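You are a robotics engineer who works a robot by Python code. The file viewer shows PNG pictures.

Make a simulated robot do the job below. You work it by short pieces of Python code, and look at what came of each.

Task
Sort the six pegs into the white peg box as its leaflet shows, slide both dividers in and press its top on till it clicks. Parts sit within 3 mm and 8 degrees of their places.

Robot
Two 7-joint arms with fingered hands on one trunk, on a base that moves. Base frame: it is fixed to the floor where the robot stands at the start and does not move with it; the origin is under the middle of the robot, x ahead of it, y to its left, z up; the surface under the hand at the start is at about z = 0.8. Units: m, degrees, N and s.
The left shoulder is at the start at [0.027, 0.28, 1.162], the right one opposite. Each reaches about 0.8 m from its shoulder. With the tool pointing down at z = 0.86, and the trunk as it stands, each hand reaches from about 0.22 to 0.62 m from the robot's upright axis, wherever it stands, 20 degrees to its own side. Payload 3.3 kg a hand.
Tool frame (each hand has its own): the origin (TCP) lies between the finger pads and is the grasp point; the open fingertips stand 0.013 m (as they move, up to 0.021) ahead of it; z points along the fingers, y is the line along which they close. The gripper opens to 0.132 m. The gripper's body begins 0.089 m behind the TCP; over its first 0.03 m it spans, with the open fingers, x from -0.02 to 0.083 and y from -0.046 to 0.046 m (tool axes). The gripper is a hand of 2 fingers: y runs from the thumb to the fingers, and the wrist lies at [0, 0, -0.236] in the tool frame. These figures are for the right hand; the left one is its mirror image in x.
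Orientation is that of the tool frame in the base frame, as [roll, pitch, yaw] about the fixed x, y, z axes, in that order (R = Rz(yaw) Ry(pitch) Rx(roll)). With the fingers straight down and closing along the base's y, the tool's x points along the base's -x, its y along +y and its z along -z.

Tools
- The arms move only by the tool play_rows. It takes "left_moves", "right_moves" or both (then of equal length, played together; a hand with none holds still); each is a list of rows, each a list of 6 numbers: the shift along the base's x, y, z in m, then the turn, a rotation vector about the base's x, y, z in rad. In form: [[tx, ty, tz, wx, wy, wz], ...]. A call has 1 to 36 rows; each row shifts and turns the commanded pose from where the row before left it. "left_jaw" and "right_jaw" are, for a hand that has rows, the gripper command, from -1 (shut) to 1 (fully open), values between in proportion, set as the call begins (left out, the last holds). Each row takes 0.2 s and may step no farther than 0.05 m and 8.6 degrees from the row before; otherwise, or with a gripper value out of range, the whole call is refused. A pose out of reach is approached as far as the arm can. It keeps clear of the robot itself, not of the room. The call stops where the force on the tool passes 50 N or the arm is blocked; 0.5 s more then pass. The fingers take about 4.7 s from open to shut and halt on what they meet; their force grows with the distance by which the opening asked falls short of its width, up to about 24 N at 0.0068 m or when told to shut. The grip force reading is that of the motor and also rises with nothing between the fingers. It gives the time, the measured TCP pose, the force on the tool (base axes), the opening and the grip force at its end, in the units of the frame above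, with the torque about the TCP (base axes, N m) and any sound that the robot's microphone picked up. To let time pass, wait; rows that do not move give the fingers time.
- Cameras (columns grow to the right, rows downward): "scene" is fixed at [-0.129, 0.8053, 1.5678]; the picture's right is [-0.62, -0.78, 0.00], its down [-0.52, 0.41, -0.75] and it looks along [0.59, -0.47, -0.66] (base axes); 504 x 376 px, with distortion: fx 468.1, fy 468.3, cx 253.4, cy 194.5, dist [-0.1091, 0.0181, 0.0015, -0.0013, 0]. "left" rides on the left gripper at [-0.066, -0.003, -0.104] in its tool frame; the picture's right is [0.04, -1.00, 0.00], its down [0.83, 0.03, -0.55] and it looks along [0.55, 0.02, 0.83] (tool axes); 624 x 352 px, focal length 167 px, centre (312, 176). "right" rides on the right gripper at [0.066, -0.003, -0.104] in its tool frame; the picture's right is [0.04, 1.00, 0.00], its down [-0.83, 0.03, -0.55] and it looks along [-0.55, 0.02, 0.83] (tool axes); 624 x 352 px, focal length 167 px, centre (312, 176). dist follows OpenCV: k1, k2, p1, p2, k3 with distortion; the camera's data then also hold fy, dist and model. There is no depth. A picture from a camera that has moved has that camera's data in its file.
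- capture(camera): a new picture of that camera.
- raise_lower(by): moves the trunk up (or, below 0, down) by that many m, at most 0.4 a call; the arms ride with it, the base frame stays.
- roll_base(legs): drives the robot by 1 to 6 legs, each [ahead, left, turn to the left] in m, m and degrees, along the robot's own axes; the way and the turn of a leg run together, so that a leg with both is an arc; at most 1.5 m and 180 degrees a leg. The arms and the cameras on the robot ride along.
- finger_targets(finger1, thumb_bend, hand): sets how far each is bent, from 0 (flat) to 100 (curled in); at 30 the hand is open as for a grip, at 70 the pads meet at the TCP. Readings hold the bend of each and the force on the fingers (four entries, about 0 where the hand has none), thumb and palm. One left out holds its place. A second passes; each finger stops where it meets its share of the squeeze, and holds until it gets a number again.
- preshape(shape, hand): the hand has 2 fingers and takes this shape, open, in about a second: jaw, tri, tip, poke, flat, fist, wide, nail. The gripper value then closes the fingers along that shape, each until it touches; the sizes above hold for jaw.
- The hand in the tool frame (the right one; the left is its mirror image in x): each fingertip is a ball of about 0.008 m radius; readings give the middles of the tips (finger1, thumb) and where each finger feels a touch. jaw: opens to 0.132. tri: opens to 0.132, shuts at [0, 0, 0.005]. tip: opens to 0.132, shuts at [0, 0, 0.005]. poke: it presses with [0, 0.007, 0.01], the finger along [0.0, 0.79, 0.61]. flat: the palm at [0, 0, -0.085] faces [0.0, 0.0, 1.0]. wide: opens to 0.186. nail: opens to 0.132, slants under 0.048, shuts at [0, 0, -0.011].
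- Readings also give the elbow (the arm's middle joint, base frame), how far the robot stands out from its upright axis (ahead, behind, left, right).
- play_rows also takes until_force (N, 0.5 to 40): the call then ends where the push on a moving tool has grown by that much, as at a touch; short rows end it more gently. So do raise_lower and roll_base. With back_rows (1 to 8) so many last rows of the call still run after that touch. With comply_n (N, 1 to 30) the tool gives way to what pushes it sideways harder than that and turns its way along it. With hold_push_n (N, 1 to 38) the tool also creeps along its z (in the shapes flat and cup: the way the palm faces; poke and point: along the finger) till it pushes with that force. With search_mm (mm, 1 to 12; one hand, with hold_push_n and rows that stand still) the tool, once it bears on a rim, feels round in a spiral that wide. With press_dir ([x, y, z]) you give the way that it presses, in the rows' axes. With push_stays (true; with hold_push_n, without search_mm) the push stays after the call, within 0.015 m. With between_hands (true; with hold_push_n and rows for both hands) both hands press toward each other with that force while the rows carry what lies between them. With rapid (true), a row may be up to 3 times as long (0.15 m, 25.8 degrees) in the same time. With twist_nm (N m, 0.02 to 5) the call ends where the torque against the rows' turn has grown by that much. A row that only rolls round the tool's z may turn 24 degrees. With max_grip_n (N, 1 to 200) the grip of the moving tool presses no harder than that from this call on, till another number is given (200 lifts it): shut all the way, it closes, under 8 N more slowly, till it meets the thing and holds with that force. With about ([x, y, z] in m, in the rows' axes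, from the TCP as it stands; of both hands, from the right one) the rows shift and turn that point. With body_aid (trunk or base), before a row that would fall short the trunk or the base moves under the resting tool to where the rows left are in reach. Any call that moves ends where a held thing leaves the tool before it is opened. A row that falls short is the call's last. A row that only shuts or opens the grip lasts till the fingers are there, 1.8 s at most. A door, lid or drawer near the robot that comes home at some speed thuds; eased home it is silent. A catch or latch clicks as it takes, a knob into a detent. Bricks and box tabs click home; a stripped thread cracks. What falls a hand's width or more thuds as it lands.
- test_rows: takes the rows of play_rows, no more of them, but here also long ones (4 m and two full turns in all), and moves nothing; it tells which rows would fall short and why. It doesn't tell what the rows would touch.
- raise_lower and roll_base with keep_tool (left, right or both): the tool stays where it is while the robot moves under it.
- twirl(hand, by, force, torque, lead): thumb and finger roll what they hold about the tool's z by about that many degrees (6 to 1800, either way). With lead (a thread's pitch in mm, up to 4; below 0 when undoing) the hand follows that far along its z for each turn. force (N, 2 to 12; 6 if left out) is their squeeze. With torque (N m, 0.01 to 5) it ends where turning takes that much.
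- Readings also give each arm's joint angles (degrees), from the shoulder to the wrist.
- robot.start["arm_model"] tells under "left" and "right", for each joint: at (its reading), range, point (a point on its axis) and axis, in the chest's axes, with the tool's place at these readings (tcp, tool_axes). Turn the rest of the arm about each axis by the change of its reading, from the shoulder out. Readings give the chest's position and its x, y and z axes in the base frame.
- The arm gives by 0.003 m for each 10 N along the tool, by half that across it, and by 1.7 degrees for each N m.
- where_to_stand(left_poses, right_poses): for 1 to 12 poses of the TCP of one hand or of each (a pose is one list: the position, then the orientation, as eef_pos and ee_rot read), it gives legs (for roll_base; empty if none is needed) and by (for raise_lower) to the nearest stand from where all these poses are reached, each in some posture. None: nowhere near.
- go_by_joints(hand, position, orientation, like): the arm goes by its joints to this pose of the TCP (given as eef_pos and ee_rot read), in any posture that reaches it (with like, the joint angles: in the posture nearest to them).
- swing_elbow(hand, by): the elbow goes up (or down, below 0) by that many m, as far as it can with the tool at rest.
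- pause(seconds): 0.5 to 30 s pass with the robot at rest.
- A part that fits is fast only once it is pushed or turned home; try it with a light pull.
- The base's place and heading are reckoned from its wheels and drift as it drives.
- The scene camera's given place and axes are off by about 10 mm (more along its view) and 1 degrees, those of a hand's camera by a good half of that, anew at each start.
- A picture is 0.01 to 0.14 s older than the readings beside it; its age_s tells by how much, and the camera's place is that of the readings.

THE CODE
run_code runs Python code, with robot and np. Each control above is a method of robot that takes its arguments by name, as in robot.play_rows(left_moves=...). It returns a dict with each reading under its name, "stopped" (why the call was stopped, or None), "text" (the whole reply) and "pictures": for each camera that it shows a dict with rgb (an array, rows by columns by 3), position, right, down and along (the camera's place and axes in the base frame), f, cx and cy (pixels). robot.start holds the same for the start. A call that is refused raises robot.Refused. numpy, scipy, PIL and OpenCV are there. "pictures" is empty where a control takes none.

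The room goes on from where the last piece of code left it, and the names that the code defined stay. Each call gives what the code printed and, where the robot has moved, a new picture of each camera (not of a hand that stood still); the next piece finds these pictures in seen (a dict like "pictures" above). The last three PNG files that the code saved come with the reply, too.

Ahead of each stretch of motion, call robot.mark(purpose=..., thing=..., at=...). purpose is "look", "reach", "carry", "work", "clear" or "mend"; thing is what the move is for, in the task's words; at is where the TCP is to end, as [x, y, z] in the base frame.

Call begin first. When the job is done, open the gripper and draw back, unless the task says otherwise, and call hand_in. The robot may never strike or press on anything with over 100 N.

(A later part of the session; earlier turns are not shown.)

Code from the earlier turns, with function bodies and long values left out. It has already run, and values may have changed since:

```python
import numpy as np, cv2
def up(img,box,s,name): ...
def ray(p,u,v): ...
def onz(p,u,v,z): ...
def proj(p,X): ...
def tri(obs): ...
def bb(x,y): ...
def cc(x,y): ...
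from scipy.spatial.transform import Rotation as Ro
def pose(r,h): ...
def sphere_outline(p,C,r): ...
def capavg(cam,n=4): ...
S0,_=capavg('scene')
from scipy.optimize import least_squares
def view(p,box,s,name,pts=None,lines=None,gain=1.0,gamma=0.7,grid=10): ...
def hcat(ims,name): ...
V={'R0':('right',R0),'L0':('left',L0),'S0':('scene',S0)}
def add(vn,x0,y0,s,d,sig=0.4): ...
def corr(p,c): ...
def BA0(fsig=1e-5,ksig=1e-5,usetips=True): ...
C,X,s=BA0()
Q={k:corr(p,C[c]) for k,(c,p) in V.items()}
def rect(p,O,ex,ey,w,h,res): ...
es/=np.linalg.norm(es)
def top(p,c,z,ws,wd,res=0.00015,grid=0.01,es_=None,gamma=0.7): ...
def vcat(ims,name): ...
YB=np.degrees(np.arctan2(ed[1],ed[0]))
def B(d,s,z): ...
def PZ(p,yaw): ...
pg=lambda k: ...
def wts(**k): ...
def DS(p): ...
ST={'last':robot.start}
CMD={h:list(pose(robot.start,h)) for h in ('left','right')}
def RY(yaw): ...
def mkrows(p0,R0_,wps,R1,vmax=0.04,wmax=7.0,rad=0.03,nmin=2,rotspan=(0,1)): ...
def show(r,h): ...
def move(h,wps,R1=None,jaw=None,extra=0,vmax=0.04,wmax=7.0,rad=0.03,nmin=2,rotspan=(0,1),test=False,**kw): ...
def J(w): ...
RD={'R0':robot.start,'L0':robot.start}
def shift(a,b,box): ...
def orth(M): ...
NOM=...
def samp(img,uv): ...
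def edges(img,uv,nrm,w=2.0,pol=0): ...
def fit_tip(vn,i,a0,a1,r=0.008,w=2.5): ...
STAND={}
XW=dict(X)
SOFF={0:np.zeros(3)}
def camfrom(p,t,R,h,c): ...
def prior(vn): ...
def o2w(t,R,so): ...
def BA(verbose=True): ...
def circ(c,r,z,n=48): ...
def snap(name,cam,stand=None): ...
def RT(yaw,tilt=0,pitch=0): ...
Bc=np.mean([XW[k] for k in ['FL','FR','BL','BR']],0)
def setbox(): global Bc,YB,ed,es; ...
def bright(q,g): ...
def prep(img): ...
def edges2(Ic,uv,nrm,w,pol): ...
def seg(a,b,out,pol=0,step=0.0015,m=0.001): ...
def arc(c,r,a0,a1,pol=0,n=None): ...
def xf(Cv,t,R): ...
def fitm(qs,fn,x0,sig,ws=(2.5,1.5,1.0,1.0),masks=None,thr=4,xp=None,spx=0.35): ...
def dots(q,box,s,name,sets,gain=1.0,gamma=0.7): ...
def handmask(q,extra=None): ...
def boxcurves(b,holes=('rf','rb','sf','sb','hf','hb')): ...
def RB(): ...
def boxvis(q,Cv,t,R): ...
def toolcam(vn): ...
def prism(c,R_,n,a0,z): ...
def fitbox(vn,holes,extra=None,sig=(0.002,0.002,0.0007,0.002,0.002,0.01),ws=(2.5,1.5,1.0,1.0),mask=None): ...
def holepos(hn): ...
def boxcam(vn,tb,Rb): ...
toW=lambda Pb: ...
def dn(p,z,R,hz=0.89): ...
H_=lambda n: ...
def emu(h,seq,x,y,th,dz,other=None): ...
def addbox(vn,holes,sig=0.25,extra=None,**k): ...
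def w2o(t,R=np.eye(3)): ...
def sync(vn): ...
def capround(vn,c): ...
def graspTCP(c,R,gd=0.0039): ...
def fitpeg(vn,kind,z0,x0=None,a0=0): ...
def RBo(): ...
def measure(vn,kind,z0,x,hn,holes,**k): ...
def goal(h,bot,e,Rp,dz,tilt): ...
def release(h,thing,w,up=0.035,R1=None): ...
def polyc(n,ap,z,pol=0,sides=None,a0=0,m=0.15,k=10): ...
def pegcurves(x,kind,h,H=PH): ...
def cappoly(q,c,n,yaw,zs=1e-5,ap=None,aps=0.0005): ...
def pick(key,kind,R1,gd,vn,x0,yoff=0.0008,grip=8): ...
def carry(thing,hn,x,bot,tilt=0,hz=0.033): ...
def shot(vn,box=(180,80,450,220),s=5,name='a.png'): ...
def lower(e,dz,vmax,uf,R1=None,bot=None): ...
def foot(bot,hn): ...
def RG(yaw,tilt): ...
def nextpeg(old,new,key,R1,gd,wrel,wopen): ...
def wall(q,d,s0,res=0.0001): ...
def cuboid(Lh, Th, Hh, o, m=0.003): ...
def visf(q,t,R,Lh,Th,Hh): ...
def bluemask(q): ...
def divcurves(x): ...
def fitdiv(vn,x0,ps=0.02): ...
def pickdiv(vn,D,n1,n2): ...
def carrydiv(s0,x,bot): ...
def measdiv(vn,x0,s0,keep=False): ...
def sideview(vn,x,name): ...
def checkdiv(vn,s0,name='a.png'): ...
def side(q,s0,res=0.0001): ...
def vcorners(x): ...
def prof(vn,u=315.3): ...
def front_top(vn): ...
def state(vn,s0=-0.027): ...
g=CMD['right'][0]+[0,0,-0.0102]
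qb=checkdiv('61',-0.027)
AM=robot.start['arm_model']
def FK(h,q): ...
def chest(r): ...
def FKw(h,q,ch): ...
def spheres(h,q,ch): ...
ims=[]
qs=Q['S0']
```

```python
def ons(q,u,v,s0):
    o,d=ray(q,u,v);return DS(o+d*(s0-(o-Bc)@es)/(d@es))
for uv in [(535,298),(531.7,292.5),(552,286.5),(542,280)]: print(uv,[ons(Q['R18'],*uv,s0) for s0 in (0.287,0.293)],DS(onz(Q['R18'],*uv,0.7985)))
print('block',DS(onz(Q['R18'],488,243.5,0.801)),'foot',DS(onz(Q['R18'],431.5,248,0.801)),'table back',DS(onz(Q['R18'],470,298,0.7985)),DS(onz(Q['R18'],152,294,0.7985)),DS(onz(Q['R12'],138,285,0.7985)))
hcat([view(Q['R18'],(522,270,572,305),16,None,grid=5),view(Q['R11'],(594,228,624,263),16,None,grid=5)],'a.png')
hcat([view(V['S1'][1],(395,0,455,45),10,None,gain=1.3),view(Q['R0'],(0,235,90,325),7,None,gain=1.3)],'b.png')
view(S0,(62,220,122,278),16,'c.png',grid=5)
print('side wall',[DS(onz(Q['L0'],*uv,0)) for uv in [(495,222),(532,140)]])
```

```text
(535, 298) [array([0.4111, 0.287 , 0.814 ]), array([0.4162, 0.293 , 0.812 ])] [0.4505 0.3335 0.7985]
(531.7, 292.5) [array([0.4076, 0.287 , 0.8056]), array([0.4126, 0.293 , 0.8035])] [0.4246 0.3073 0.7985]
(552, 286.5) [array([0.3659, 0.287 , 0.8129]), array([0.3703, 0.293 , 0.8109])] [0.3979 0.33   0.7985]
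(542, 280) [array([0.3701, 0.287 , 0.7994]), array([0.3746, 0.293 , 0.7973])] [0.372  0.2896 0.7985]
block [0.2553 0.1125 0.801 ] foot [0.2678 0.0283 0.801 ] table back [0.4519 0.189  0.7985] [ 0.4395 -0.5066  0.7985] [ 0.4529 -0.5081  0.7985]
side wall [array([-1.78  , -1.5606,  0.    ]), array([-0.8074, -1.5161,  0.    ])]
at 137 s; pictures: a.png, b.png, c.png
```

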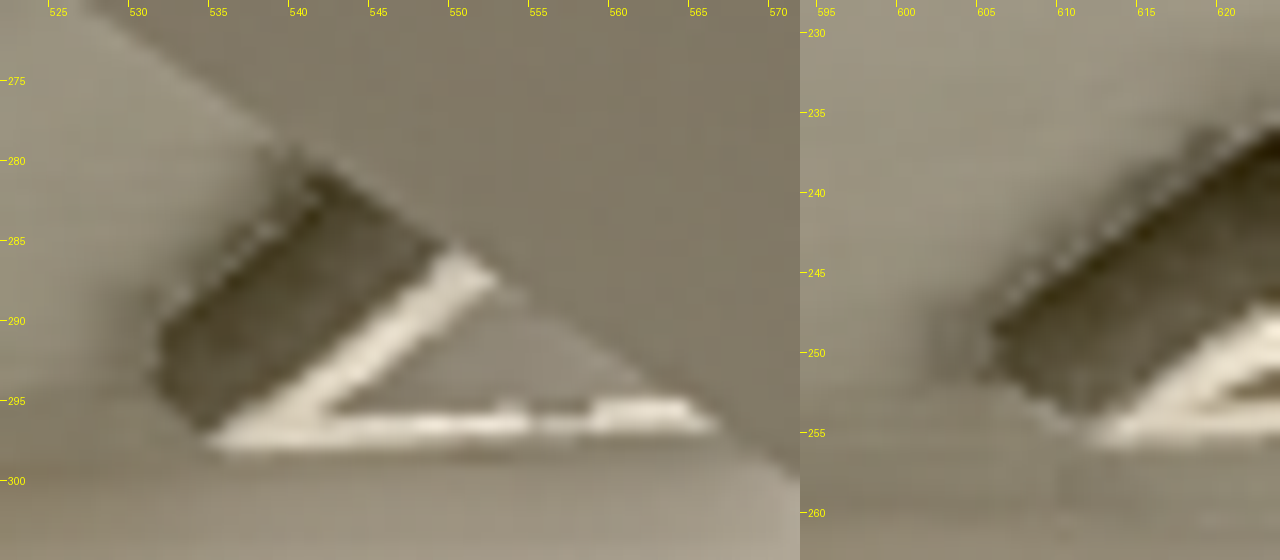

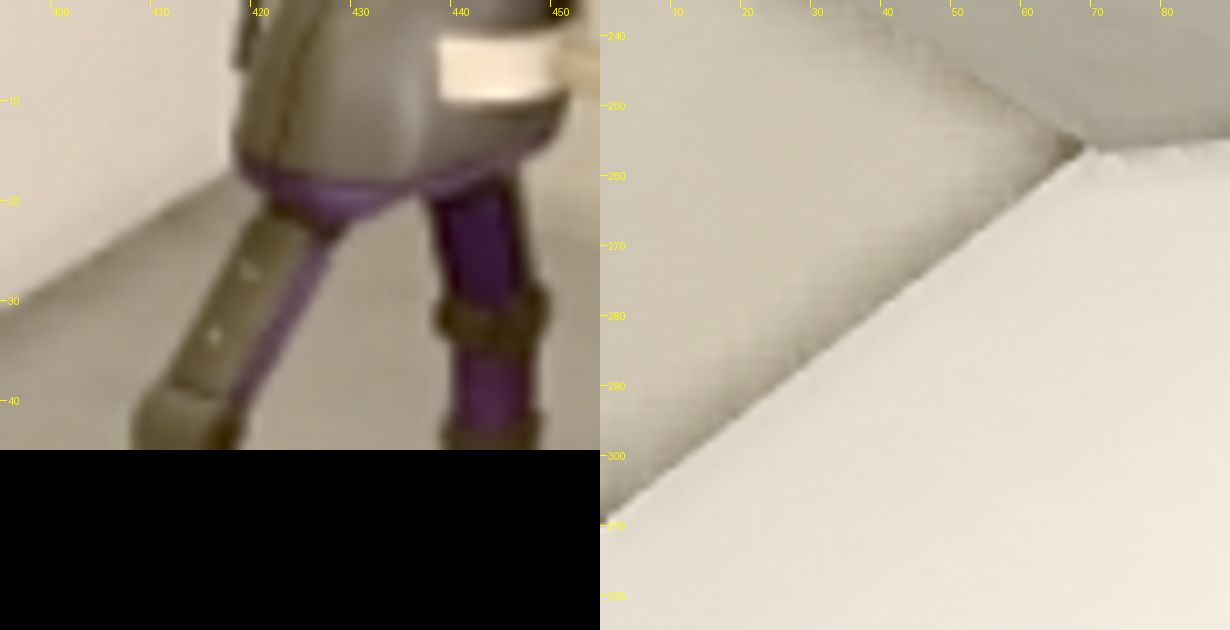

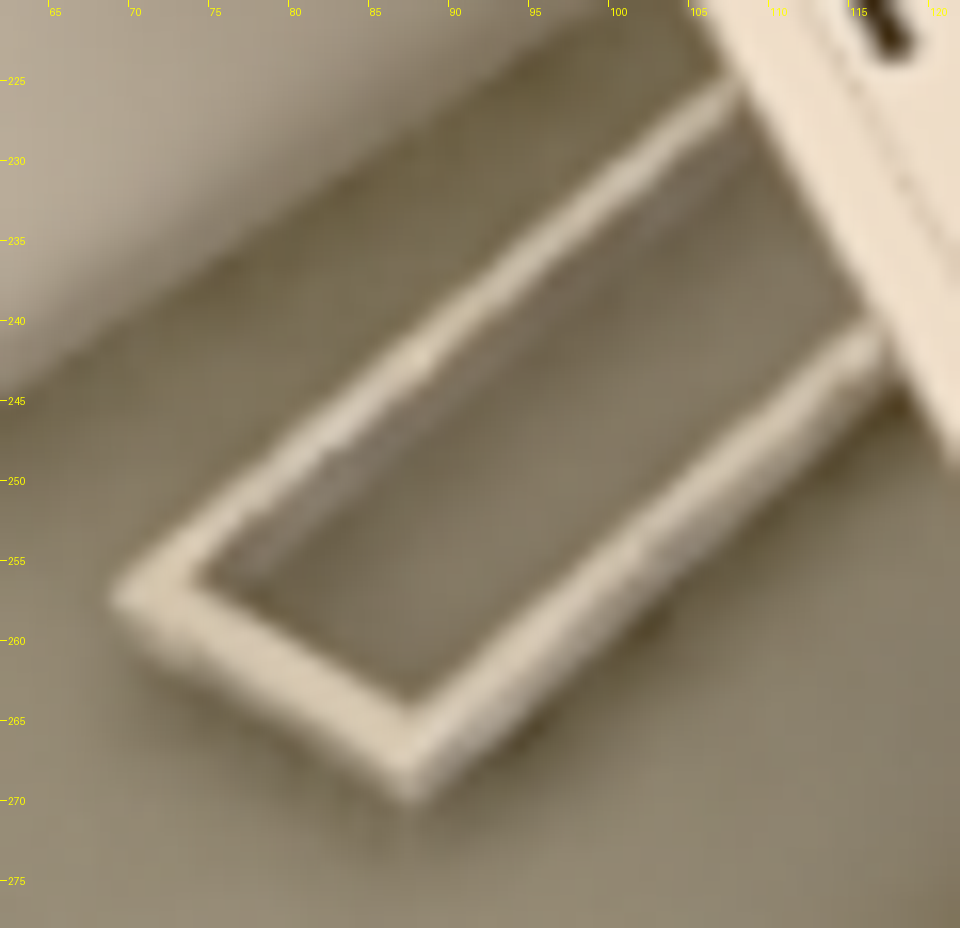

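```python
LID=B(0.3745,0.372,0.812);LY=YB+8
def chestat(d,s,th,z):
    Z=Ro.from_rotvec([0,0,np.radians(th)]).as_matrix();return B(d,s,z)+Z@[0.006,0.001,0],Z@Ro.from_rotvec([0,0.008,0]).as_matrix()
def clear(Sp):
    P_=(Sp[:,:3]-[Bc[0],Bc[1],0])@RB();r=Sp[:,3]
    def segd(a,b,s0,s1):
        a=np.array(a);b=np.array(b);p=P_[:,[0,2]];u=np.clip((p-a)@(b-a)/((b-a)@(b-a)),0,1)
        return np.hypot(np.linalg.norm(p-a-u[:,None]*(b-a),axis=1),P_[:,1]-np.clip(P_[:,1],s0,s1))-r
    leaf=np.minimum(segd([0.072,0.80],[0.224,1.066],0.026,0.448),segd([0.256,0.80],[0.256,1.0],0.11,0.365))
    return leaf.min(),(0.455-P_[:,0]-r).min()
def IK(h,t,R,ch,q0,qpref=None,w=0.0005,obj=None):
    lo,hi=np.array(AM[h]['range']).T;qpref=q0 if qpref is None else qpref
    def f(q):
        _,_,t_,R_=FKw(h,q,ch);r=[(t_-t)*100,Ro.from_matrix(R_@R.T).as_rotvec()*20,(q-qpref)*w]
        if obj is not None:r.append(obj(q))
        return np.concatenate(r)
    s=least_squares(f,np.clip(q0,lo+1.1,hi-1.1),bounds=(lo+1,hi-1),max_nfev=40);return s.x,np.linalg.norm(s.fun[:6])
q0=np.array([120,70,-120,50,-50,20,0.])
for st_ in [(-0.31,0.10,-43,1.30),(-0.31,0.10,-43,1.35),(-0.31,0.16,-43,1.33),(-0.31,0.14,-55,1.33),(-0.31,0.14,-55,1.37),(-0.31,0.16,-33,1.30)]:
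    ch=chestat(*st_)
    for yaw in (LY+90,):
        for qp in ([140,70,-130,50,-50,20,0],[90,70,-120,50,-50,20,0],[20,60,-20,50,0,20,0]):
            q,err=IK('left',LID+[0,0,0.002],RY(yaw),ch,np.array(qp,float))
            print(st_,round(yaw),q.round(),round(err,3),np.round(clear(spheres('left',q,ch)),3),'elbow',DS(FKw('left',q,ch)[0][3]))
```

```text
(-0.31, 0.1, -43, 1.3) 110 [  73.   76. -146.   52.  -21.   32.  -26.] 0.0 [0.06  0.034] elbow [0.2034 0.3409 1.2529]
(-0.31, 0.1, -43, 1.3) 110 [  67.   77. -135.   51.  -27.   31.  -31.] 0.0 [0.064 0.034] elbow [0.2012 0.3448 1.2486]
(-0.31, 0.1, -43, 1.3) 110 [ 35.  75. -78.  39. -52.  22. -57.] 0.0 [0.063 0.031] elbow [0.1923 0.3489 1.2198]
(-0.31, 0.1, -43, 1.35) 110 [  47.   66. -133.   35.   -8.   38.  -16.] 0.0 [0.049 0.034] elbow [0.1923 0.3209 1.2428]
(-0.31, 0.1, -43, 1.35) 110 [  45.   66. -126.   34.  -14.   38.  -22.] 0.0 [0.052 0.034] elbow [0.1911 0.3214 1.2403]
(-0.31, 0.1, -43, 1.35) 110 [  37.   63. -103.   23.  -32.   38.  -42.] 0.0 [0.052 0.034] elbow [0.1847 0.3118 1.2208]
(-0.31, 0.16, -43, 1.33) 110 [  68.   67. -144.   50.  -18.   30.  -17.] 0.0 [0.058 0.034] elbow [0.2097 0.3623 1.2612]
(-0.31, 0.16, -43, 1.33) 110 [  63.   68. -131.   48.  -26.   28.  -25.] 0.0 [0.063 0.034] elbow [0.2069 0.368  1.2555]
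(-0.31, 0.16, -43, 1.33) 110 [ 39.  64. -73.  30. -56.  15. -60.] 0.001 [0.066 0.027] elbow [0.1946 0.3656 1.2186]
(-0.31, 0.14, -55, 1.33) 110 [  48.   80. -146.   55.    9.   29.   -3.] 0.0 [0.056 0.034] elbow [0.2303 0.313  1.2705]
(-0.31, 0.14, -55, 1.33) 110 [  41.   82. -133.   55.    3.   29.   -8.] 0.0 [0.057 0.034] elbow [0.2285 0.3193 1.2716]
(-0.31, 0.14, -55, 1.33) 110 [-13.  82. -57.  53. -22.  27. -30.] 0.0 [0.067 0.034] elbow [0.2182 0.3423 1.2643]
(-0.31, 0.14, -55, 1.37) 110 [  20.   72. -120.   39.   11.   33.    0.] 0.0 [0.051 0.034] elbow [0.2133 0.3121 1.2578]
(-0.31, 0.14, -55, 1.37) 110 [  17.   72. -112.   40.    5.   33.   -6.] 0.0 [0.052 0.034] elbow [0.2131 0.3147 1.2593]
(-0.31, 0.14, -55, 1.37) 110 [  2.  71. -71.  36. -23.  32. -34.] 0.0 [0.064 0.034] elbow [0.2062 0.3236 1.2509]
(-0.31, 0.16, -33, 1.3) 110 [  77.   53. -146.   43.  -29.   35.  -21.] 0.0 [0.055 0.034] elbow [0.1864 0.3753 1.2354]
(-0.31, 0.16, -33, 1.3) 110 [  74.   53. -138.   40.  -36.   33.  -28.] 0.0 [0.054 0.034] elbow [0.1847 0.376  1.2287]
(-0.31, 0.16, -33, 1.3) 110 [  65.   50. -113.   24.  -54.   29.  -50.] 0.002 [0.048 0.034] elbow [0.1777 0.3593 1.2013]
at 137 s; pictures: none, as the robot has not moved
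```

```python
CMD['left']=list(pose(ST['last'],'left'))
seqL=[(B(0.10,0.12,1.125),RY(10)),(B(0.22,0.26,1.13),RY(65)),(B(0.35,0.36,1.11),RY(110)),(B(0.3745,0.372,0.95),RY(110)),(B(0.3745,0.372,0.812),RY(110)),(B(0.365,0.372,0.95),RY(110)),(B(0.33,0.34,1.125),RY(108)),(B(0.12,0.14,1.125),RY(104)),(B(0,0,0.98),RY(102)),(B(0,0,0.845),RY(102)),(B(0,0.06,0.855),RY(102)),(B(0,-0.06,0.855),RY(102))]
for st_ in [(-0.315,0.16,-40,0),(-0.315,0.19,-36,0),(-0.315,0.16,-48,0)]:
    b=B(st_[0],st_[1],0);print(st_,emu('left',seqL,b[0],b[1],st_[2],st_[3]))
def simpath(h,seq_,ch,q,p,R,n=6,**k):
    for pp,R2 in seq_:
        rv=Ro.from_matrix(R2@R.T).as_rotvec();cl=[]
        for u in np.linspace(0,1,n+1)[1:]:
            q,err=IK(h,p+(pp-p)*u,Ro.from_rotvec(rv*u).as_matrix()@R,ch,q,**k);cl.append(clear(spheres(h,q,ch)))
        p,R=pp,R2;print(DS(pp),q.round(),round(err,2),np.min(cl,0).round(3))
    return q
ch=chestat(-0.315,0.16,-40,1.301);q=np.array(ST['last']['left_joint angles']);_,_,p,R=FKw('left',q,ch);print(DS(p))
simpath('left',seqL,ch,q,p,R);
```

```text
(-0.315, 0.16, -40, 0) left hand would fall short: row 2, 3, 4, 5, 6, 7, 8 (row 2: joint 3, 5 at its end (1 is at the shoulder); short by 0.063 m and 19.0 degrees; another posture of the arm reaches the last pose; with body_aid the robot looks for a place from which the rows are in reach)
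(-0.315, 0.19, -36, 0) left hand would fall short: row 3, 4, 7, 8 (row 3: joint 3, 5 at its end (1 is at the shoulder); short by 0.155 m and 42.0 degrees; another posture of the arm reaches the last pose; with body_aid the robot looks for a place from which the rows are in reach)
(-0.315, 0.16, -48, 0) left hand would fall short: row 2, 3, 4, 5, 6, 7, 8 (row 2: joint 1, 3, 4, 5 at its end (1 is at the shoulder); short by 0.124 m and 36.0 degrees; another posture of the arm reaches the last pose; with body_aid the robot looks for a place from which the rows are in reach)
[0.0554 0.0351 1.0114]
[0.1   0.12  1.125] [ 131.   49. -108.  132.  -83.   28.  -49.] 0.0 [0.117 0.198]
[0.22 0.26 1.13] [ 155.   60. -146.  123.  -83.   23.  -26.] 5.57 [0.111 0.188]
[0.35 0.36 1.11] [ 134.   70. -146.   57.  -83.   21.  -48.] 7.63 [0.086 0.014]
[0.3745 0.372  0.95  ] [ 120.   78. -146.   64.  -68.   17.  -44.] 0.0 [0.086 0.017]
[0.3745 0.372  0.812 ] [  75.   65. -140.   50.  -30.   30.  -25.] 0.0 [0.061 0.031]
[0.365 0.372 0.95 ] [ 119.   82. -140.   67.  -71.   12.  -44.] 0.0 [0.066 0.035]
[0.33  0.34  1.125] [ 137.   69. -146.   66.  -83.   19.  -41.] 8.95 [0.089 0.027]
[0.12  0.14  1.125] [ 149.   48. -134.  133.  -69.   29.   39.] 0.0 [0.094 0.079]
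[0.   0.   0.98] [ 114.   11. -126.  116.  -52.    8.   62.] 0.0 [0.141 0.221]
[0.    0.    0.845] [  93.    5. -136.  100.  -44.   -5.   54.] 0.0 [0.095 0.265]
[-0.     0.06   0.855] [  95.   12. -138.  116.  -44.  -14.   58.] 0.0 [0.094 0.25 ]
[ 0.    -0.06   0.855] [  93.   -2. -135.   85.  -46.    6.   50.] 0.0 [0.097 0.257]
at 137 s; pictures: scene
```

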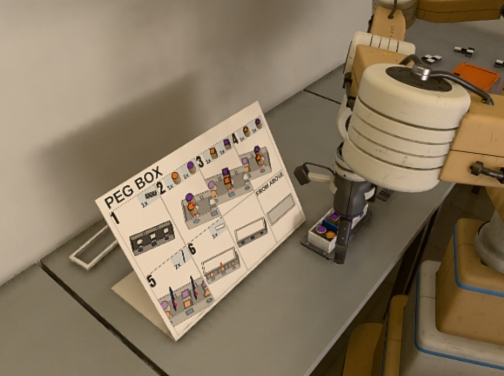

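```python
def mk(pt): return [(B(0.12,0.13,1.10),RT(5,0,-pt*0.6)),(B(0.22,0.25,1.125),RT(60,0,-pt)),(B(0.33,0.35,1.09),RT(102,0,-pt)),(B(0.365,0.372,0.98),RT(110,0,-pt*0.4)),(B(0.3745,0.372,0.88),RY(110)),(B(0.3745,0.372,0.812),RY(110)),(B(0.372,0.372,0.88),RY(110)),(B(0.365,0.372,0.98),RT(110,0,-pt*0.4)),(B(0.33,0.35,1.10),RT(105,0,-pt)),(B(0.22,0.25,1.135),RT(102,0,-pt)),(B(0.10,0.12,1.10),RT(102,0,-pt*0.6)),(B(0,0,0.96),RY(102)),(B(0,0,0.845),RY(102)),(B(0,0.06,0.855),RY(102)),(B(0,-0.06,0.855),RY(102))]
for st_ in [(-0.315,0.16,-40,0),(-0.315,0.19,-35,0)]:
    for pt in (20,32):
        b=B(st_[0],st_[1],0);print(st_,pt,emu('left',mk(pt),b[0],b[1],st_[2],st_[3]))
ch=chestat(-0.315,0.19,-35,1.301);q=np.array(ST['last']['left_joint angles']);_,_,p,R=FKw('left',q,ch);print(DS(p))
simpath('left',mk(28),ch,q,p,R);
```

```text
(-0.315, 0.16, -40, 0) 20 left hand would fall short: row 2, 3, 4, 5, 6, 7, 8, 9, 10, 11, 12 (row 2: joint 3, 4 at its end (1 is at the shoulder); short by 0.136 m and 48.0 degrees; another posture of the arm reaches the last pose; with body_aid the robot looks for a place from which the rows are in reach)
(-0.315, 0.16, -40, 0) 32 left hand would fall short: row 1, 2, 3, 4, 5, 10, 11, 12, 13, 14, 15 (row 1: joint 3, 4 at its end (1 is at the shoulder); short by 0.017 m and 5.0 degrees; another posture of the arm reaches the last pose; with body_aid the robot looks for a place from which the rows are in reach)
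(-0.315, 0.19, -35, 0) 20 left hand would fall short: row 3, 4, 9, 10, 11 (row 3: joint 3, 5 at its end (1 is at the shoulder); short by 0.103 m and 28.0 degrees; another posture of the arm reaches the last pose; with body_aid the robot looks for a place from which the rows are in reach)
(-0.315, 0.19, -35, 0) 32 left hand would fall short: row 2, 3, 4, 9, 10, 11 (row 2: joint 3, 4 at its end (1 is at the shoulder); short by 0.068 m and 24.0 degrees; another posture of the arm reaches the last pose; with body_aid the robot looks for a place from which the rows are in reach)
[0.0649 0.0979 1.0114]
[0.12 0.13 1.1 ] [ 125.   30. -110.  131.  -83.   12.  -45.] 0.0 [0.109 0.22 ]
[0.22  0.25  1.125] [ 149.   52. -137.  143.  -83.    0.   -7.] 0.0 [0.119 0.221]
[0.33 0.35 1.09] [ 149.   77. -146.  112.  -83.  -15.  -13.] 2.96 [0.08  0.111]
[0.365 0.372 0.98 ] [ 129.   77. -146.   86.  -66.    0.  -28.] 0.0 [0.065 0.064]
[0.3745 0.372  0.88  ] [  94.   59. -145.   56.  -45.   28.  -28.] 0.0 [0.064 0.034]
[0.3745 0.372  0.812 ] [  75.   52. -141.   42.  -32.   33.  -22.] 0.0 [0.054 0.034]
[0.372 0.372 0.88 ] [  95.   60. -145.   57.  -45.   27.  -27.] 0.0 [0.062 0.034]
[0.365 0.372 0.98 ] [ 128.   77. -144.   86.  -67.   -0.  -28.] 0.0 [0.062 0.041]
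[0.33 0.35 1.1 ] [ 150.   76. -146.  111.  -83.  -13.  -11.] 3.41 [0.067 0.075]
[0.22  0.25  1.135] [ 154.   50. -141.  142.  -80.    2.   34.] 0.0 [0.089 0.129]
[0.1  0.12 1.1 ] [ 137.   21. -125.  132.  -66.   14.   58.] 0.0 [0.13  0.247]
[0.   0.   0.96] [ 108.    1. -126.  100.  -53.   12.   54.] 0.0 [0.151 0.272]
[0.    0.    0.845] [  91.   -4. -134.   86.  -46.    4.   48.] 0.0 [0.095 0.293]
[-0.     0.06   0.855] [  94.    4. -135.  103.  -45.   -5.   52.] 0.0 [0.094 0.274]
[ 0.    -0.06   0.855] [  90.  -13. -136.   66.  -47.   17.   43.] 0.0 [0.097 0.283]
at 137 s; pictures: scene
```

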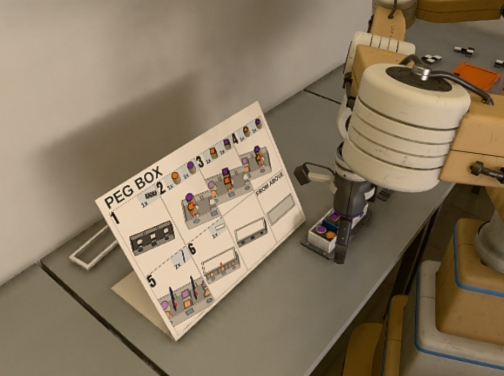

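```python
def mk2(dz,low):
    up=lambda d,s,z:B(d,s,z-dz);lo=lambda d,s,z:B(d,s,z-low)
    return [(up(0.13,0.13,1.14),RY(10)),(up(0.23,0.24,1.115),RY(60)),(up(0.33,0.345,1.10),RY(102)),(up(0.3745,0.372,1.03),RY(110)),(lo(0.3745,0.372,0.812),RY(110)),(up(0.37,0.372,1.02),RY(110)),(up(0.32,0.33,1.105),RY(108)),(up(0.22,0.22,1.11),RY(105)),(up(0.12,0.12,1.10),RY(104)),(up(0,0,0.97),RY(102)),(up(0,0,0.843),RY(102)),(up(0,0.06,0.855),RY(102)),(up(0,-0.06,0.855),RY(102))]
for st_ in [(-0.315,0.16,-40),(-0.315,0.14,-42),(-0.315,0.17,-35)]:
    b=B(st_[0],st_[1],0);print(st_,emu('left',mk2(0.165,0.01),b[0],b[1],st_[2],0))
ch=chestat(-0.315,0.15,-41,1.301);q=np.array(ST['last']['left_joint angles']);_,_,p,R=FKw('left',q,ch);print(DS(p))
simpath('left',mk2(0.165,0.01),ch,q,p,R);
```

```text
(-0.315, 0.16, -40) every row is in reach
(-0.315, 0.14, -42) every row is in reach
(-0.315, 0.17, -35) left hand would fall short: row 13 (row 13: the arm would meet the robot's body; short by 0.032 m and 0.0 degrees; the last pose is in reach with the trunk moved by -0.1 m; with body_aid the robot looks for a place from which the rows are in reach)
[0.0532 0.0187 1.0114]
[0.13  0.13  0.975] [  98.   59. -106.  129.  -80.   -3.  -60.] 0.0 [0.009 0.175]
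[0.23 0.24 0.95] [  96.   84. -109.  114.  -78.   -4.  -49.] 0.0 [-0.039  0.15 ]
[0.33  0.345 0.935] [  95.   90. -110.   81.  -74.    2.  -45.] 0.0 [-0.023  0.062]
[0.3745 0.372  0.865 ] [  78.   77. -119.   56.  -54.   19.  -43.] 0.0 [0.041 0.031]
[0.3745 0.372  0.802 ] [  61.   67. -119.   43.  -39.   27.  -36.] 0.0 [0.055 0.032]
[0.37  0.372 0.855] [  75.   77. -118.   56.  -51.   19.  -42.] 0.0 [0.063 0.034]
[0.32 0.33 0.94] [  92.   90. -106.   86.  -76.    1.  -35.] 0.0 [0.034 0.04 ]
[0.22  0.22  0.945] [  92.   80. -106.  115.  -77.   -5.    0.] 0.0 [-0.045  0.084]
[0.12  0.12  0.935] [  89.   56. -105.  125.  -77.  -10.   34.] 0.0 [-0.035  0.174]
[0.    0.    0.805] [  70.   17. -109.   93.  -66.  -21.   37.] 0.0 [0.039 0.18 ]
[0.    0.    0.678] [  55.    8. -117.   60.  -46.  -16.   18.] 0.0 [0.03  0.266]
[-0.    0.06  0.69] [  55.   19. -118.   80.  -45.  -26.   22.] 0.0 [0.025 0.276]
[ 0.   -0.06  0.69] [  56.   -5. -117.   38.  -49.   -5.   13.] 0.0 [0.025 0.286]
at 137 s; pictures: scene
```

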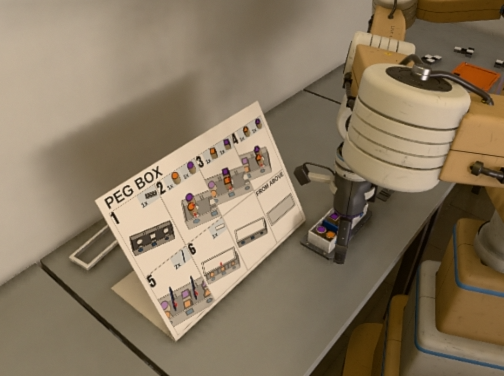

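```python
def seg_lines(q,half,z0,z1,vn):
    x0,y0,th=RD[vn]['robot x, y, heading'];t,R=o2w(np.array([x0,y0,0]),Ro.from_rotvec([0,0,np.radians(th)]).as_matrix(),SOFF[STAND.get(vn,0)])
    sq=np.array([[1,1],[1,-1],[-1,-1],[-1,1],[1,1]])*half;out=[]
    for z in (z1,):
        Pp=np.c_[sq,np.full(5,z)]@R.T+t;Pp=np.vstack([a+(b-a)*np.linspace(0,1,10)[:,None] for a,b in zip(Pp[:-1],Pp[1:])])
        ok=(Pp-q['position'])@q['along']>0.03;out.append(proj(q,Pp[ok]))
    return out
view(Q['S10'],(370,200,504,376),6,'a.png',gamma=0.55,lines=seg_lines(Q['S10'],0.12,0,0.70,'S10')+seg_lines(Q['S10'],0.095,0,0.89,'S10'))
view(Q['L10'],(305,120,475,290),6,'b.png',gamma=0.55,lines=seg_lines(Q['L10'],0.12,0,0.70,'L10')+seg_lines(Q['L10'],0.095,0,0.89,'L10'))
view(Q['R23'],(270,0,624,120),4,'c.png',gamma=0.55,lines=seg_lines(Q['R23'],0.12,0,0.70,'R23'))
```

```text
at 137 s; pictures: a.png, b.png, c.png
```

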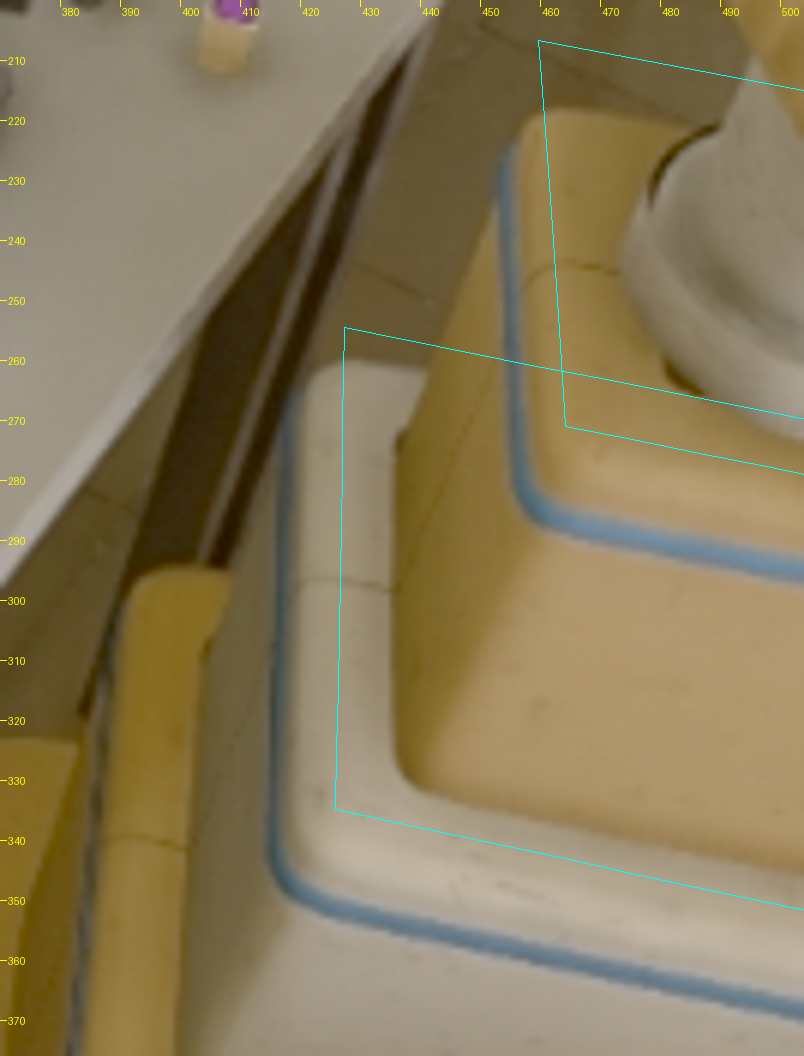

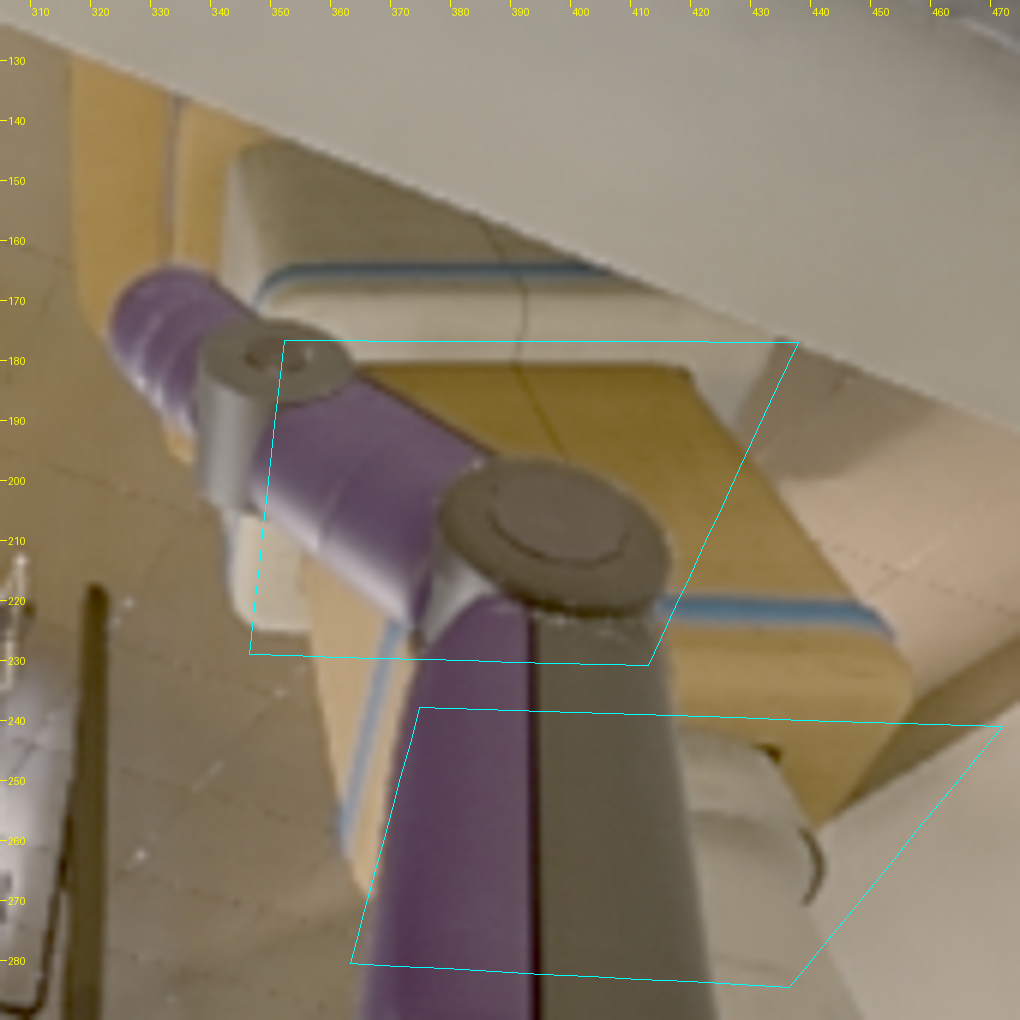

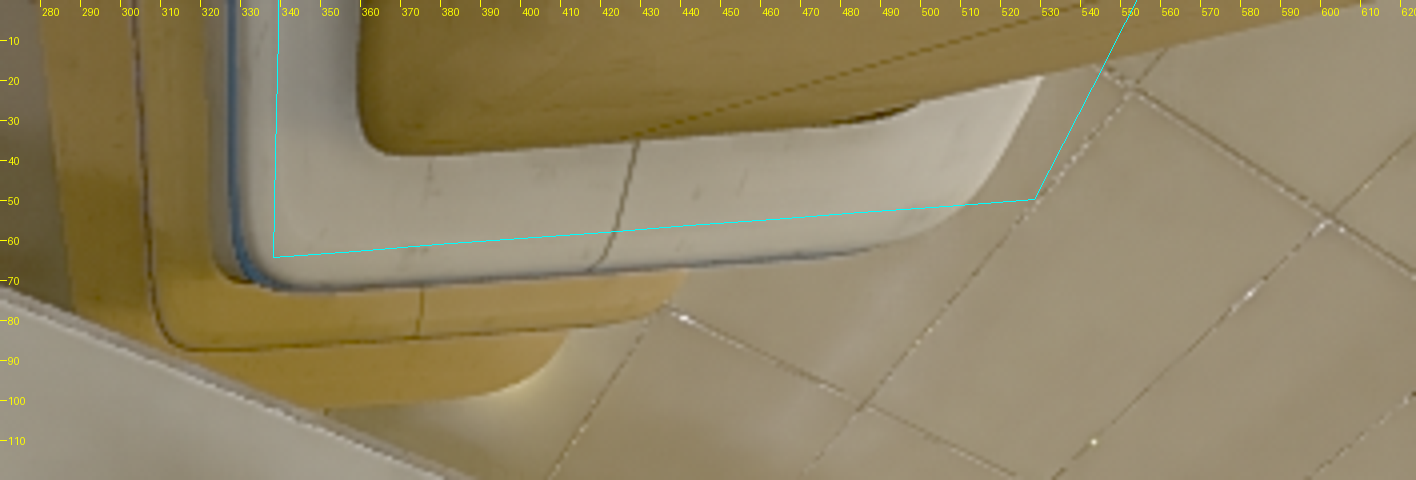

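```python
x0,y0,th=RD['S10']['robot x, y, heading'];tr_,Rr2=o2w(np.array([x0,y0,0]),Ro.from_rotvec([0,0,np.radians(th)]).as_matrix(),SOFF[1])
rob=lambda p:(Rr2.T@(p-tr_)).round(4)
a=tri([(Q['S10'],417,298),(Q['L10'],391.5,165),(Q['R23'],417,68)]);print('white stripe',rob(a[0]),a[1]);zs=a[0][2]
a=tri([(Q['S10'],435.5,298.5),(Q['L10'],391,180.5),(Q['R23'],429.5,35)]);print('white top',rob(a[0]),a[1])
print('corner',rob(onz(Q['S10'],417.8,348,zs)),rob(onz(Q['R23'],331.5,69,zs)),'side',rob(onz(Q['S10'],470,361,zs)))
o,d=ray(Q['L0'],366,163.5);print('white top at start',o+d*(rob(a[0])[0]-o[0])/d[0])
print('base',[rob(onz(Q['R23'],*uv,0.27)) for uv in [(360,101),(403,94),(285,40)]],[rob(onz(Q['L10'],*uv,0.27)) for uv in [(317,140),(320,175)]])
print(DS(tr_),np.degrees(np.arctan2(Rr2[1,0],Rr2[0,0])),ST['last']['robot x, y, heading'],ST['last']['trunk travel left (down, up)'])
```

```text
white stripe [0.1353 0.0001 0.6664] [0.0027, 0.0043, 0.0039]
white top [ 0.0953 -0.0005  0.683 ] [0.0007, 0.0008, 0.0002]
corner [0.1286 0.1342 0.6664] [ 0.1249 -0.1261  0.6664] side [0.0159 0.138  0.6664]
white top at start [0.0953 0.0001 0.6355]
base [array([0.2387, 0.0198, 0.27  ]), array([0.2243, 0.1784, 0.27  ]), array([ 0.0392, -0.2398,  0.27  ])] [array([0.0609, 0.2459, 0.27  ]), array([-0.1646,  0.2338,  0.27  ])]
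[-0.3395 -0.0967  0.    ] 35.316526243042944 [0.0379, 0.0017, 34.8] [-0.584, 0.177]
at 137 s; pictures: none, as the robot has not moved
```

```python
b=B(-0.323,0.16,0);t1=emu('left',mk2(0.165,0.005),b[0],b[1],-42,0);print(t1)
assert 'every' in t1
robot.mark(purpose='reach',thing='top of the peg box',at=LID.tolist())
r=robot.raise_lower(by=0.165);ST['last']=r;print(r['stopped'],r['left_eef_pos'],r['right_eef_pos'],r['chest position'],r['chest axes'],r['trunk travel left (down, up)'],r['stands out'])
for h in ('left','right'):CMD[h]=list(pose(r,h))
snap('L62','left');snap('R62','right');snap('S62','scene')
view(Q['S62'],(370,200,504,376),5,'a.png',gamma=0.55,lines=seg_lines(Q['S62'],0.0953,0,0.738,'S62'))
tb,Rb,_=fitbox('R62',());qb=boxcam('R62',tb,Rb);u,v=proj(qb,[0,0,0])[0];view(qb,(u-65,v-30,u+65,v+30),9,'b.png')
```

```text
every row is in reach
None [0.1895, 0.3649, 1.1752] [0.3561, 0.1352, 1.0348] [0.0423, 0.0062, 1.4678] [[0.8235, 0.5673, -0.0036], [-0.5674, 0.8235, -0.0008], [0.0025, 0.0027, 1.0]] [-0.749, 0.012] [0.423, 0.308, 0.445, 0.337]
R62 box off [ 0.71 -1.   -0.93] [-0.01  0.02 -0.18] sd [0.08 0.09 0.24] [288] 0.1
at 139 s; pictures: scene, right, left, a.png, b.png
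```

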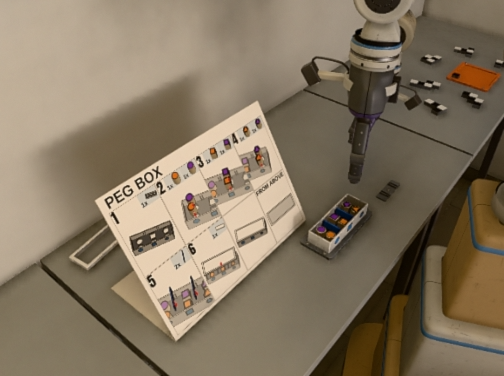

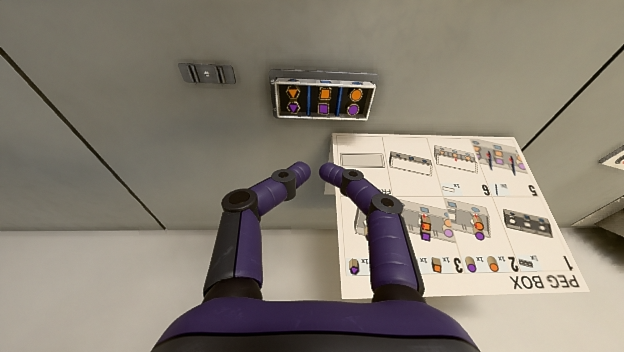

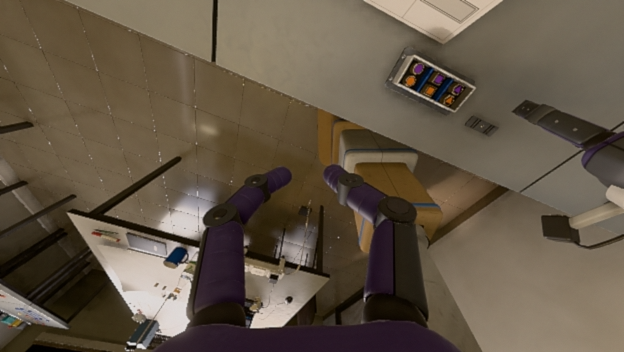

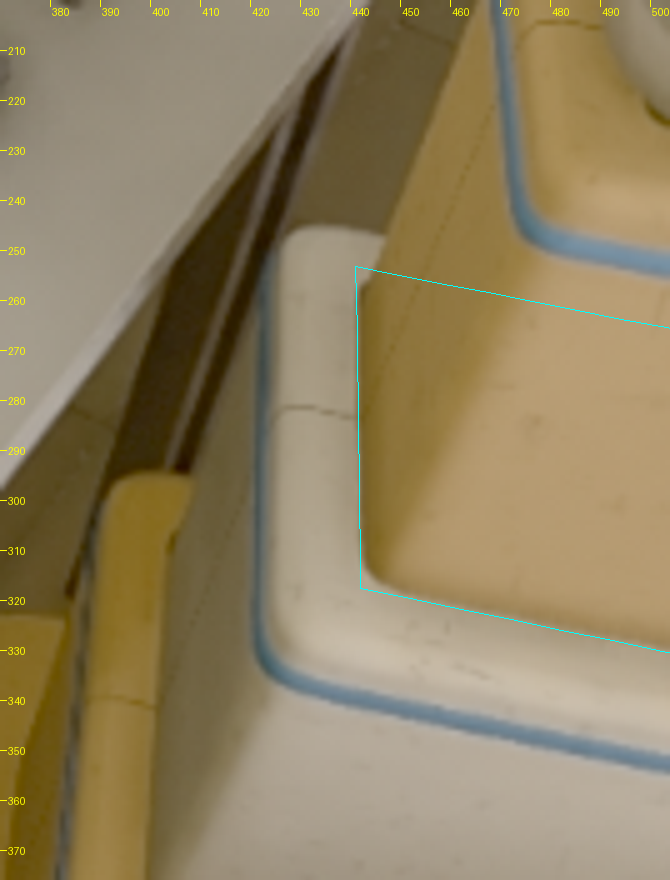

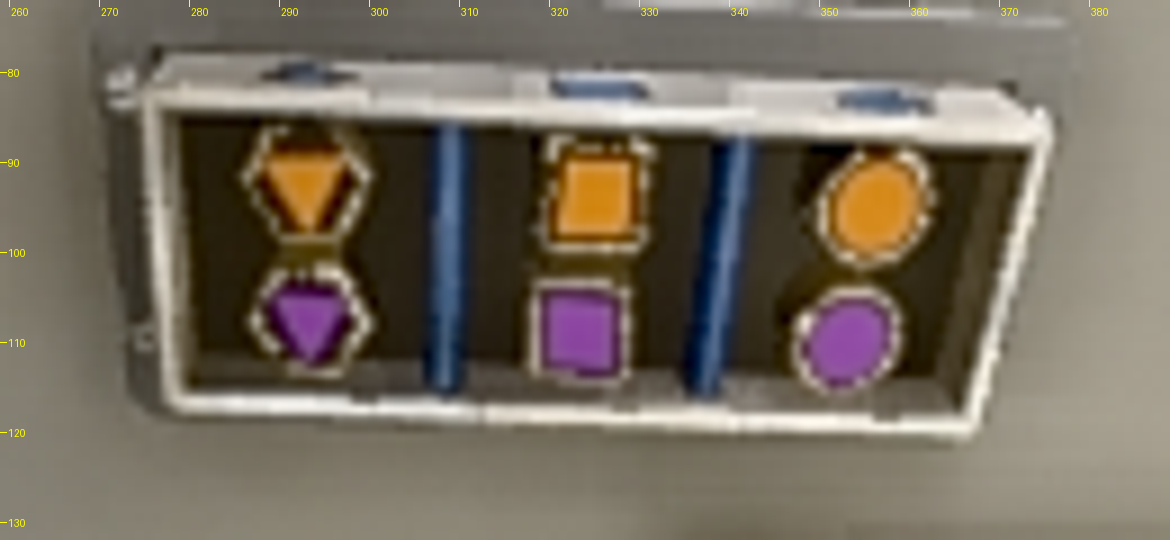

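```python
def leg(p0,th0,p1,th1):
    D=Ro.from_rotvec([0,0,-np.radians(th0)]).apply(np.array(p1)-p0)[:2];a=np.radians(th1-th0)
    Vm=np.array([[np.sin(a)/a,-(1-np.cos(a))/a],[(1-np.cos(a))/a,np.sin(a)/a]]);return [*np.linalg.solve(Vm,D).tolist(),th1-th0]
lg=leg(tr_,35.5,b,-42.0);print(lg)
r=robot.roll_base(legs=[lg]);ST['last']=r;print(r['stopped'],r['robot x, y, heading'],r['left_eef_pos'],r['right_eef_pos'],r['left_joint angles'],r['t'])
ST['stand']=2;SOFF[2]=SOFF[1].copy()
for h in ('left','right'):CMD[h]=list(pose(r,h))
q=snap('L63','left');snap('R63','right');snap('S63','scene')
u,v=proj(q,Bc)[0];view(q,(max(0,u-90),max(0,v-70),u+90,v+70),7,'a.png',pts=proj(q,np.array([XW[k] for k in ['FL','FR','BL','BR','lBR','screw']])))
```

```text
[-0.05493071562644611, 0.27246592474566206, -77.5]
None [0.011, 0.2529, -41.5] [0.3966, 0.1939, 1.1736] [0.2153, -0.0253, 1.0363] [101.4, 26.0, -102.1, 116.8, -83.8, 6.5, -90.1] 143.3
at 143 s; pictures: scene, right, left, a.png
```

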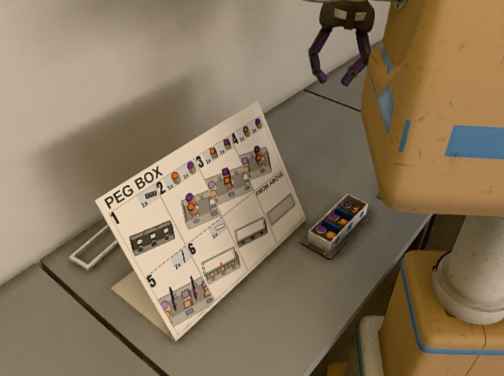

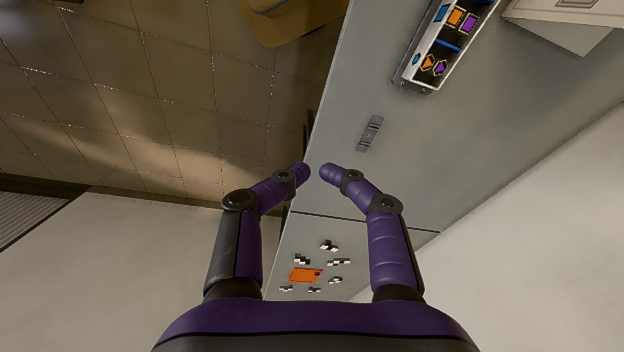

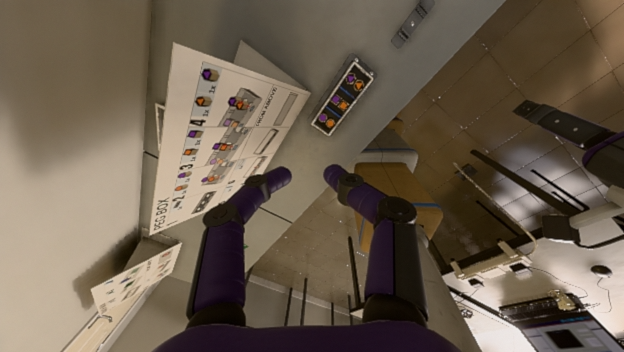

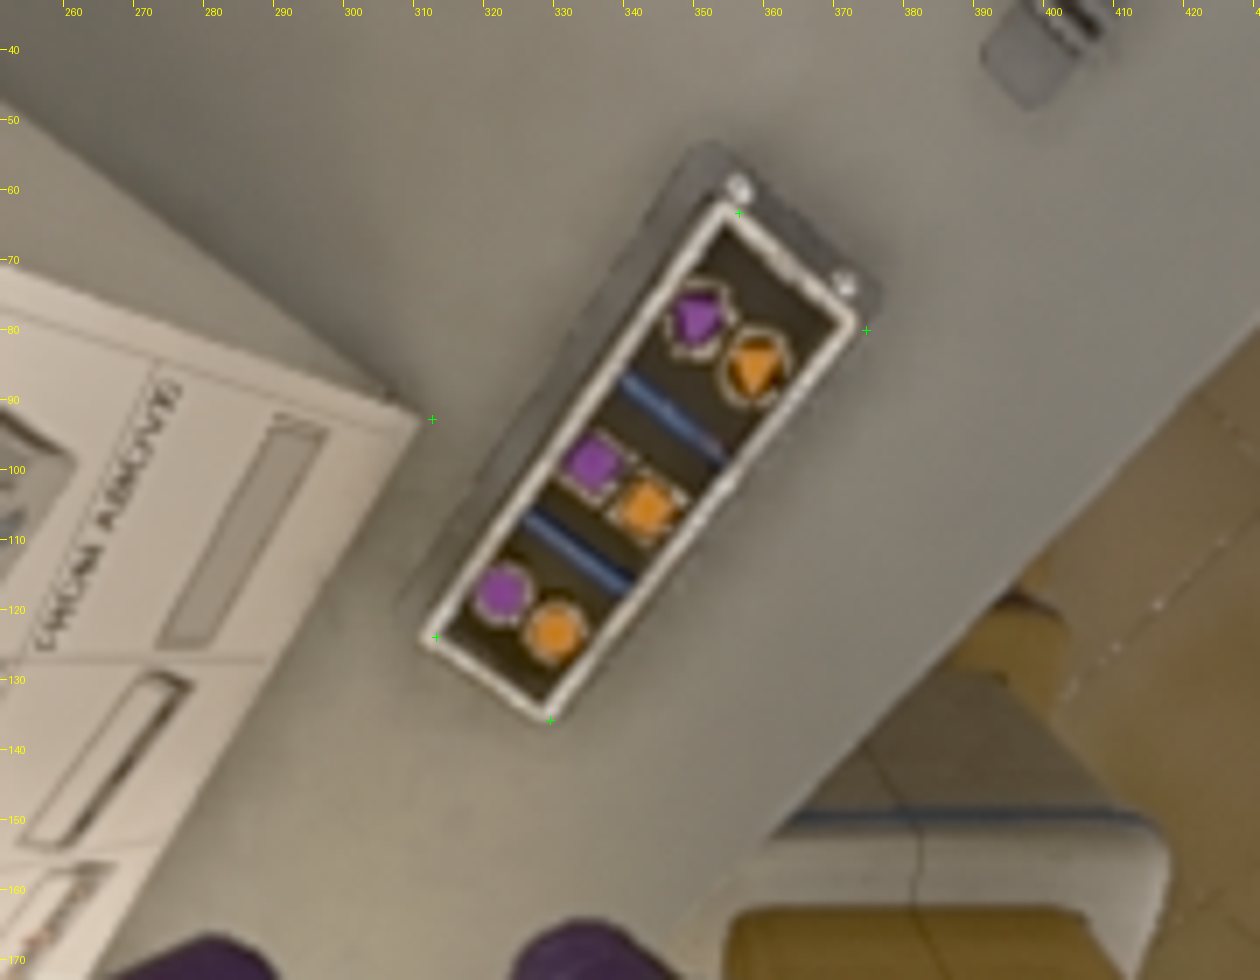

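```python
x0,y0=int(max(0,u-90)),int(max(0,v-70))
add('L63',x0,y0,7,dict(BR=(725,210),FR=(851,322),FL=(546,714),BL=(427,638),lBR=(421,420)),0.4)
add('L63',0,0,1,dict(lTR=(173,42.5)),0.8)
s=BA(False);addbox('L63',());snap('R63','right');addbox('R63',());s=BA(False);setbox();print(SOFF);sync('L63')
q=Q['L63']
def lidlines(q,c,yaw,hl=0.0833,hw=0.029):
    Z=Ro.from_rotvec([0,0,np.radians(yaw)]).as_matrix();return proj(q,np.array([[hw,hl,0],[-hw,hl,0],[-hw,-hl,0],[hw,-hl,0],[hw,hl,0]])@Z.T+c)
view(q,(130,30,200,250),4,'a.png',lines=[lidlines(q,LID,LY)],pts=proj(q,np.array([XW['lTR'],B(0.2205,0.448,1.0655)])))
wp=[w2o(B(*p))[0] for p in [(0.22,0.22,1.125),(0.345,0.355,1.10),(0.3735,0.372,1.035)]];R1=w2o(LID,RY(LY+90))[1]
tr=move('left',wp,R1,test=True,wmax=8.2,rad=0.06,rotspan=(0,0.92));assert 'every' in tr['text']
r=move('left',wp,R1,jaw=J(0.074),wmax=8.2,rad=0.06,rotspan=(0,0.92))
q=snap('L64','left');snap('S64','scene')
def chw(r): c,Rc=chest(r);return o2w(c,Rc,SOFF[ST['stand']])
Sp=spheres('left',r['left_joint angles'],chw(r))
for dz in (0,0.1,0.15,0.17):print(dz,np.round(clear(Sp-[0,0,dz,0]),3))
view(q,(240,50,390,190),7,'b.png',lines=[lidlines(q,LID,LY)],gain=1.2)
```

```text
L63 box off [ 0.37 -0.2  -0.7 ] [-0.02  0.01 -0.28] sd [0.12 0.11 0.45] [283] 0.26
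R63 box off [ 2.08 -0.97 -0.42] [ 0.01  0.06 -0.16] sd [0.38 0.08 0.53] [159] 0.1
[0.352  0.1664 0.8365] 11.821981448455999
{0: array([0., 0., 0.]), 1: array([0.0001, 0.0034, 0.0089]), 2: array([-0.0043,  0.0015, -0.0077])}
31 every row is in reach
t=150.0 stop=None pos=[0.6428 0.6088 1.0347] err_mm=[ 0.5  1.  -0.3] roterr=[0.09 0.03 0.13] F=[0.6, -0.5, 0.2] T=[-0.01, 0.0, -0.01] w=0.0748 gf=0.1 bend=[47.0, 48.0] ff=[0.0, 0.1, 0.0, 0.0, 0.1, 0.0] tips=[[-0.0007, 0.0446, 0.0065], [-0.0003, -0.0449, 0.0055]] q=[86.1, 77.5, -127.6, 57.4, -52.9, 19.9, -41.3] chest=[0.0141, 0.2518, 1.4647]
   + left joints allow a turn about the tool's z of : [130.0, -230.0]
0 [0.122 0.034]
0.1 [0.079 0.034]
0.15 [0.07  0.034]
0.17 [0.07  0.034]
at 150 s; pictures: scene, left, a.png, b.png
```

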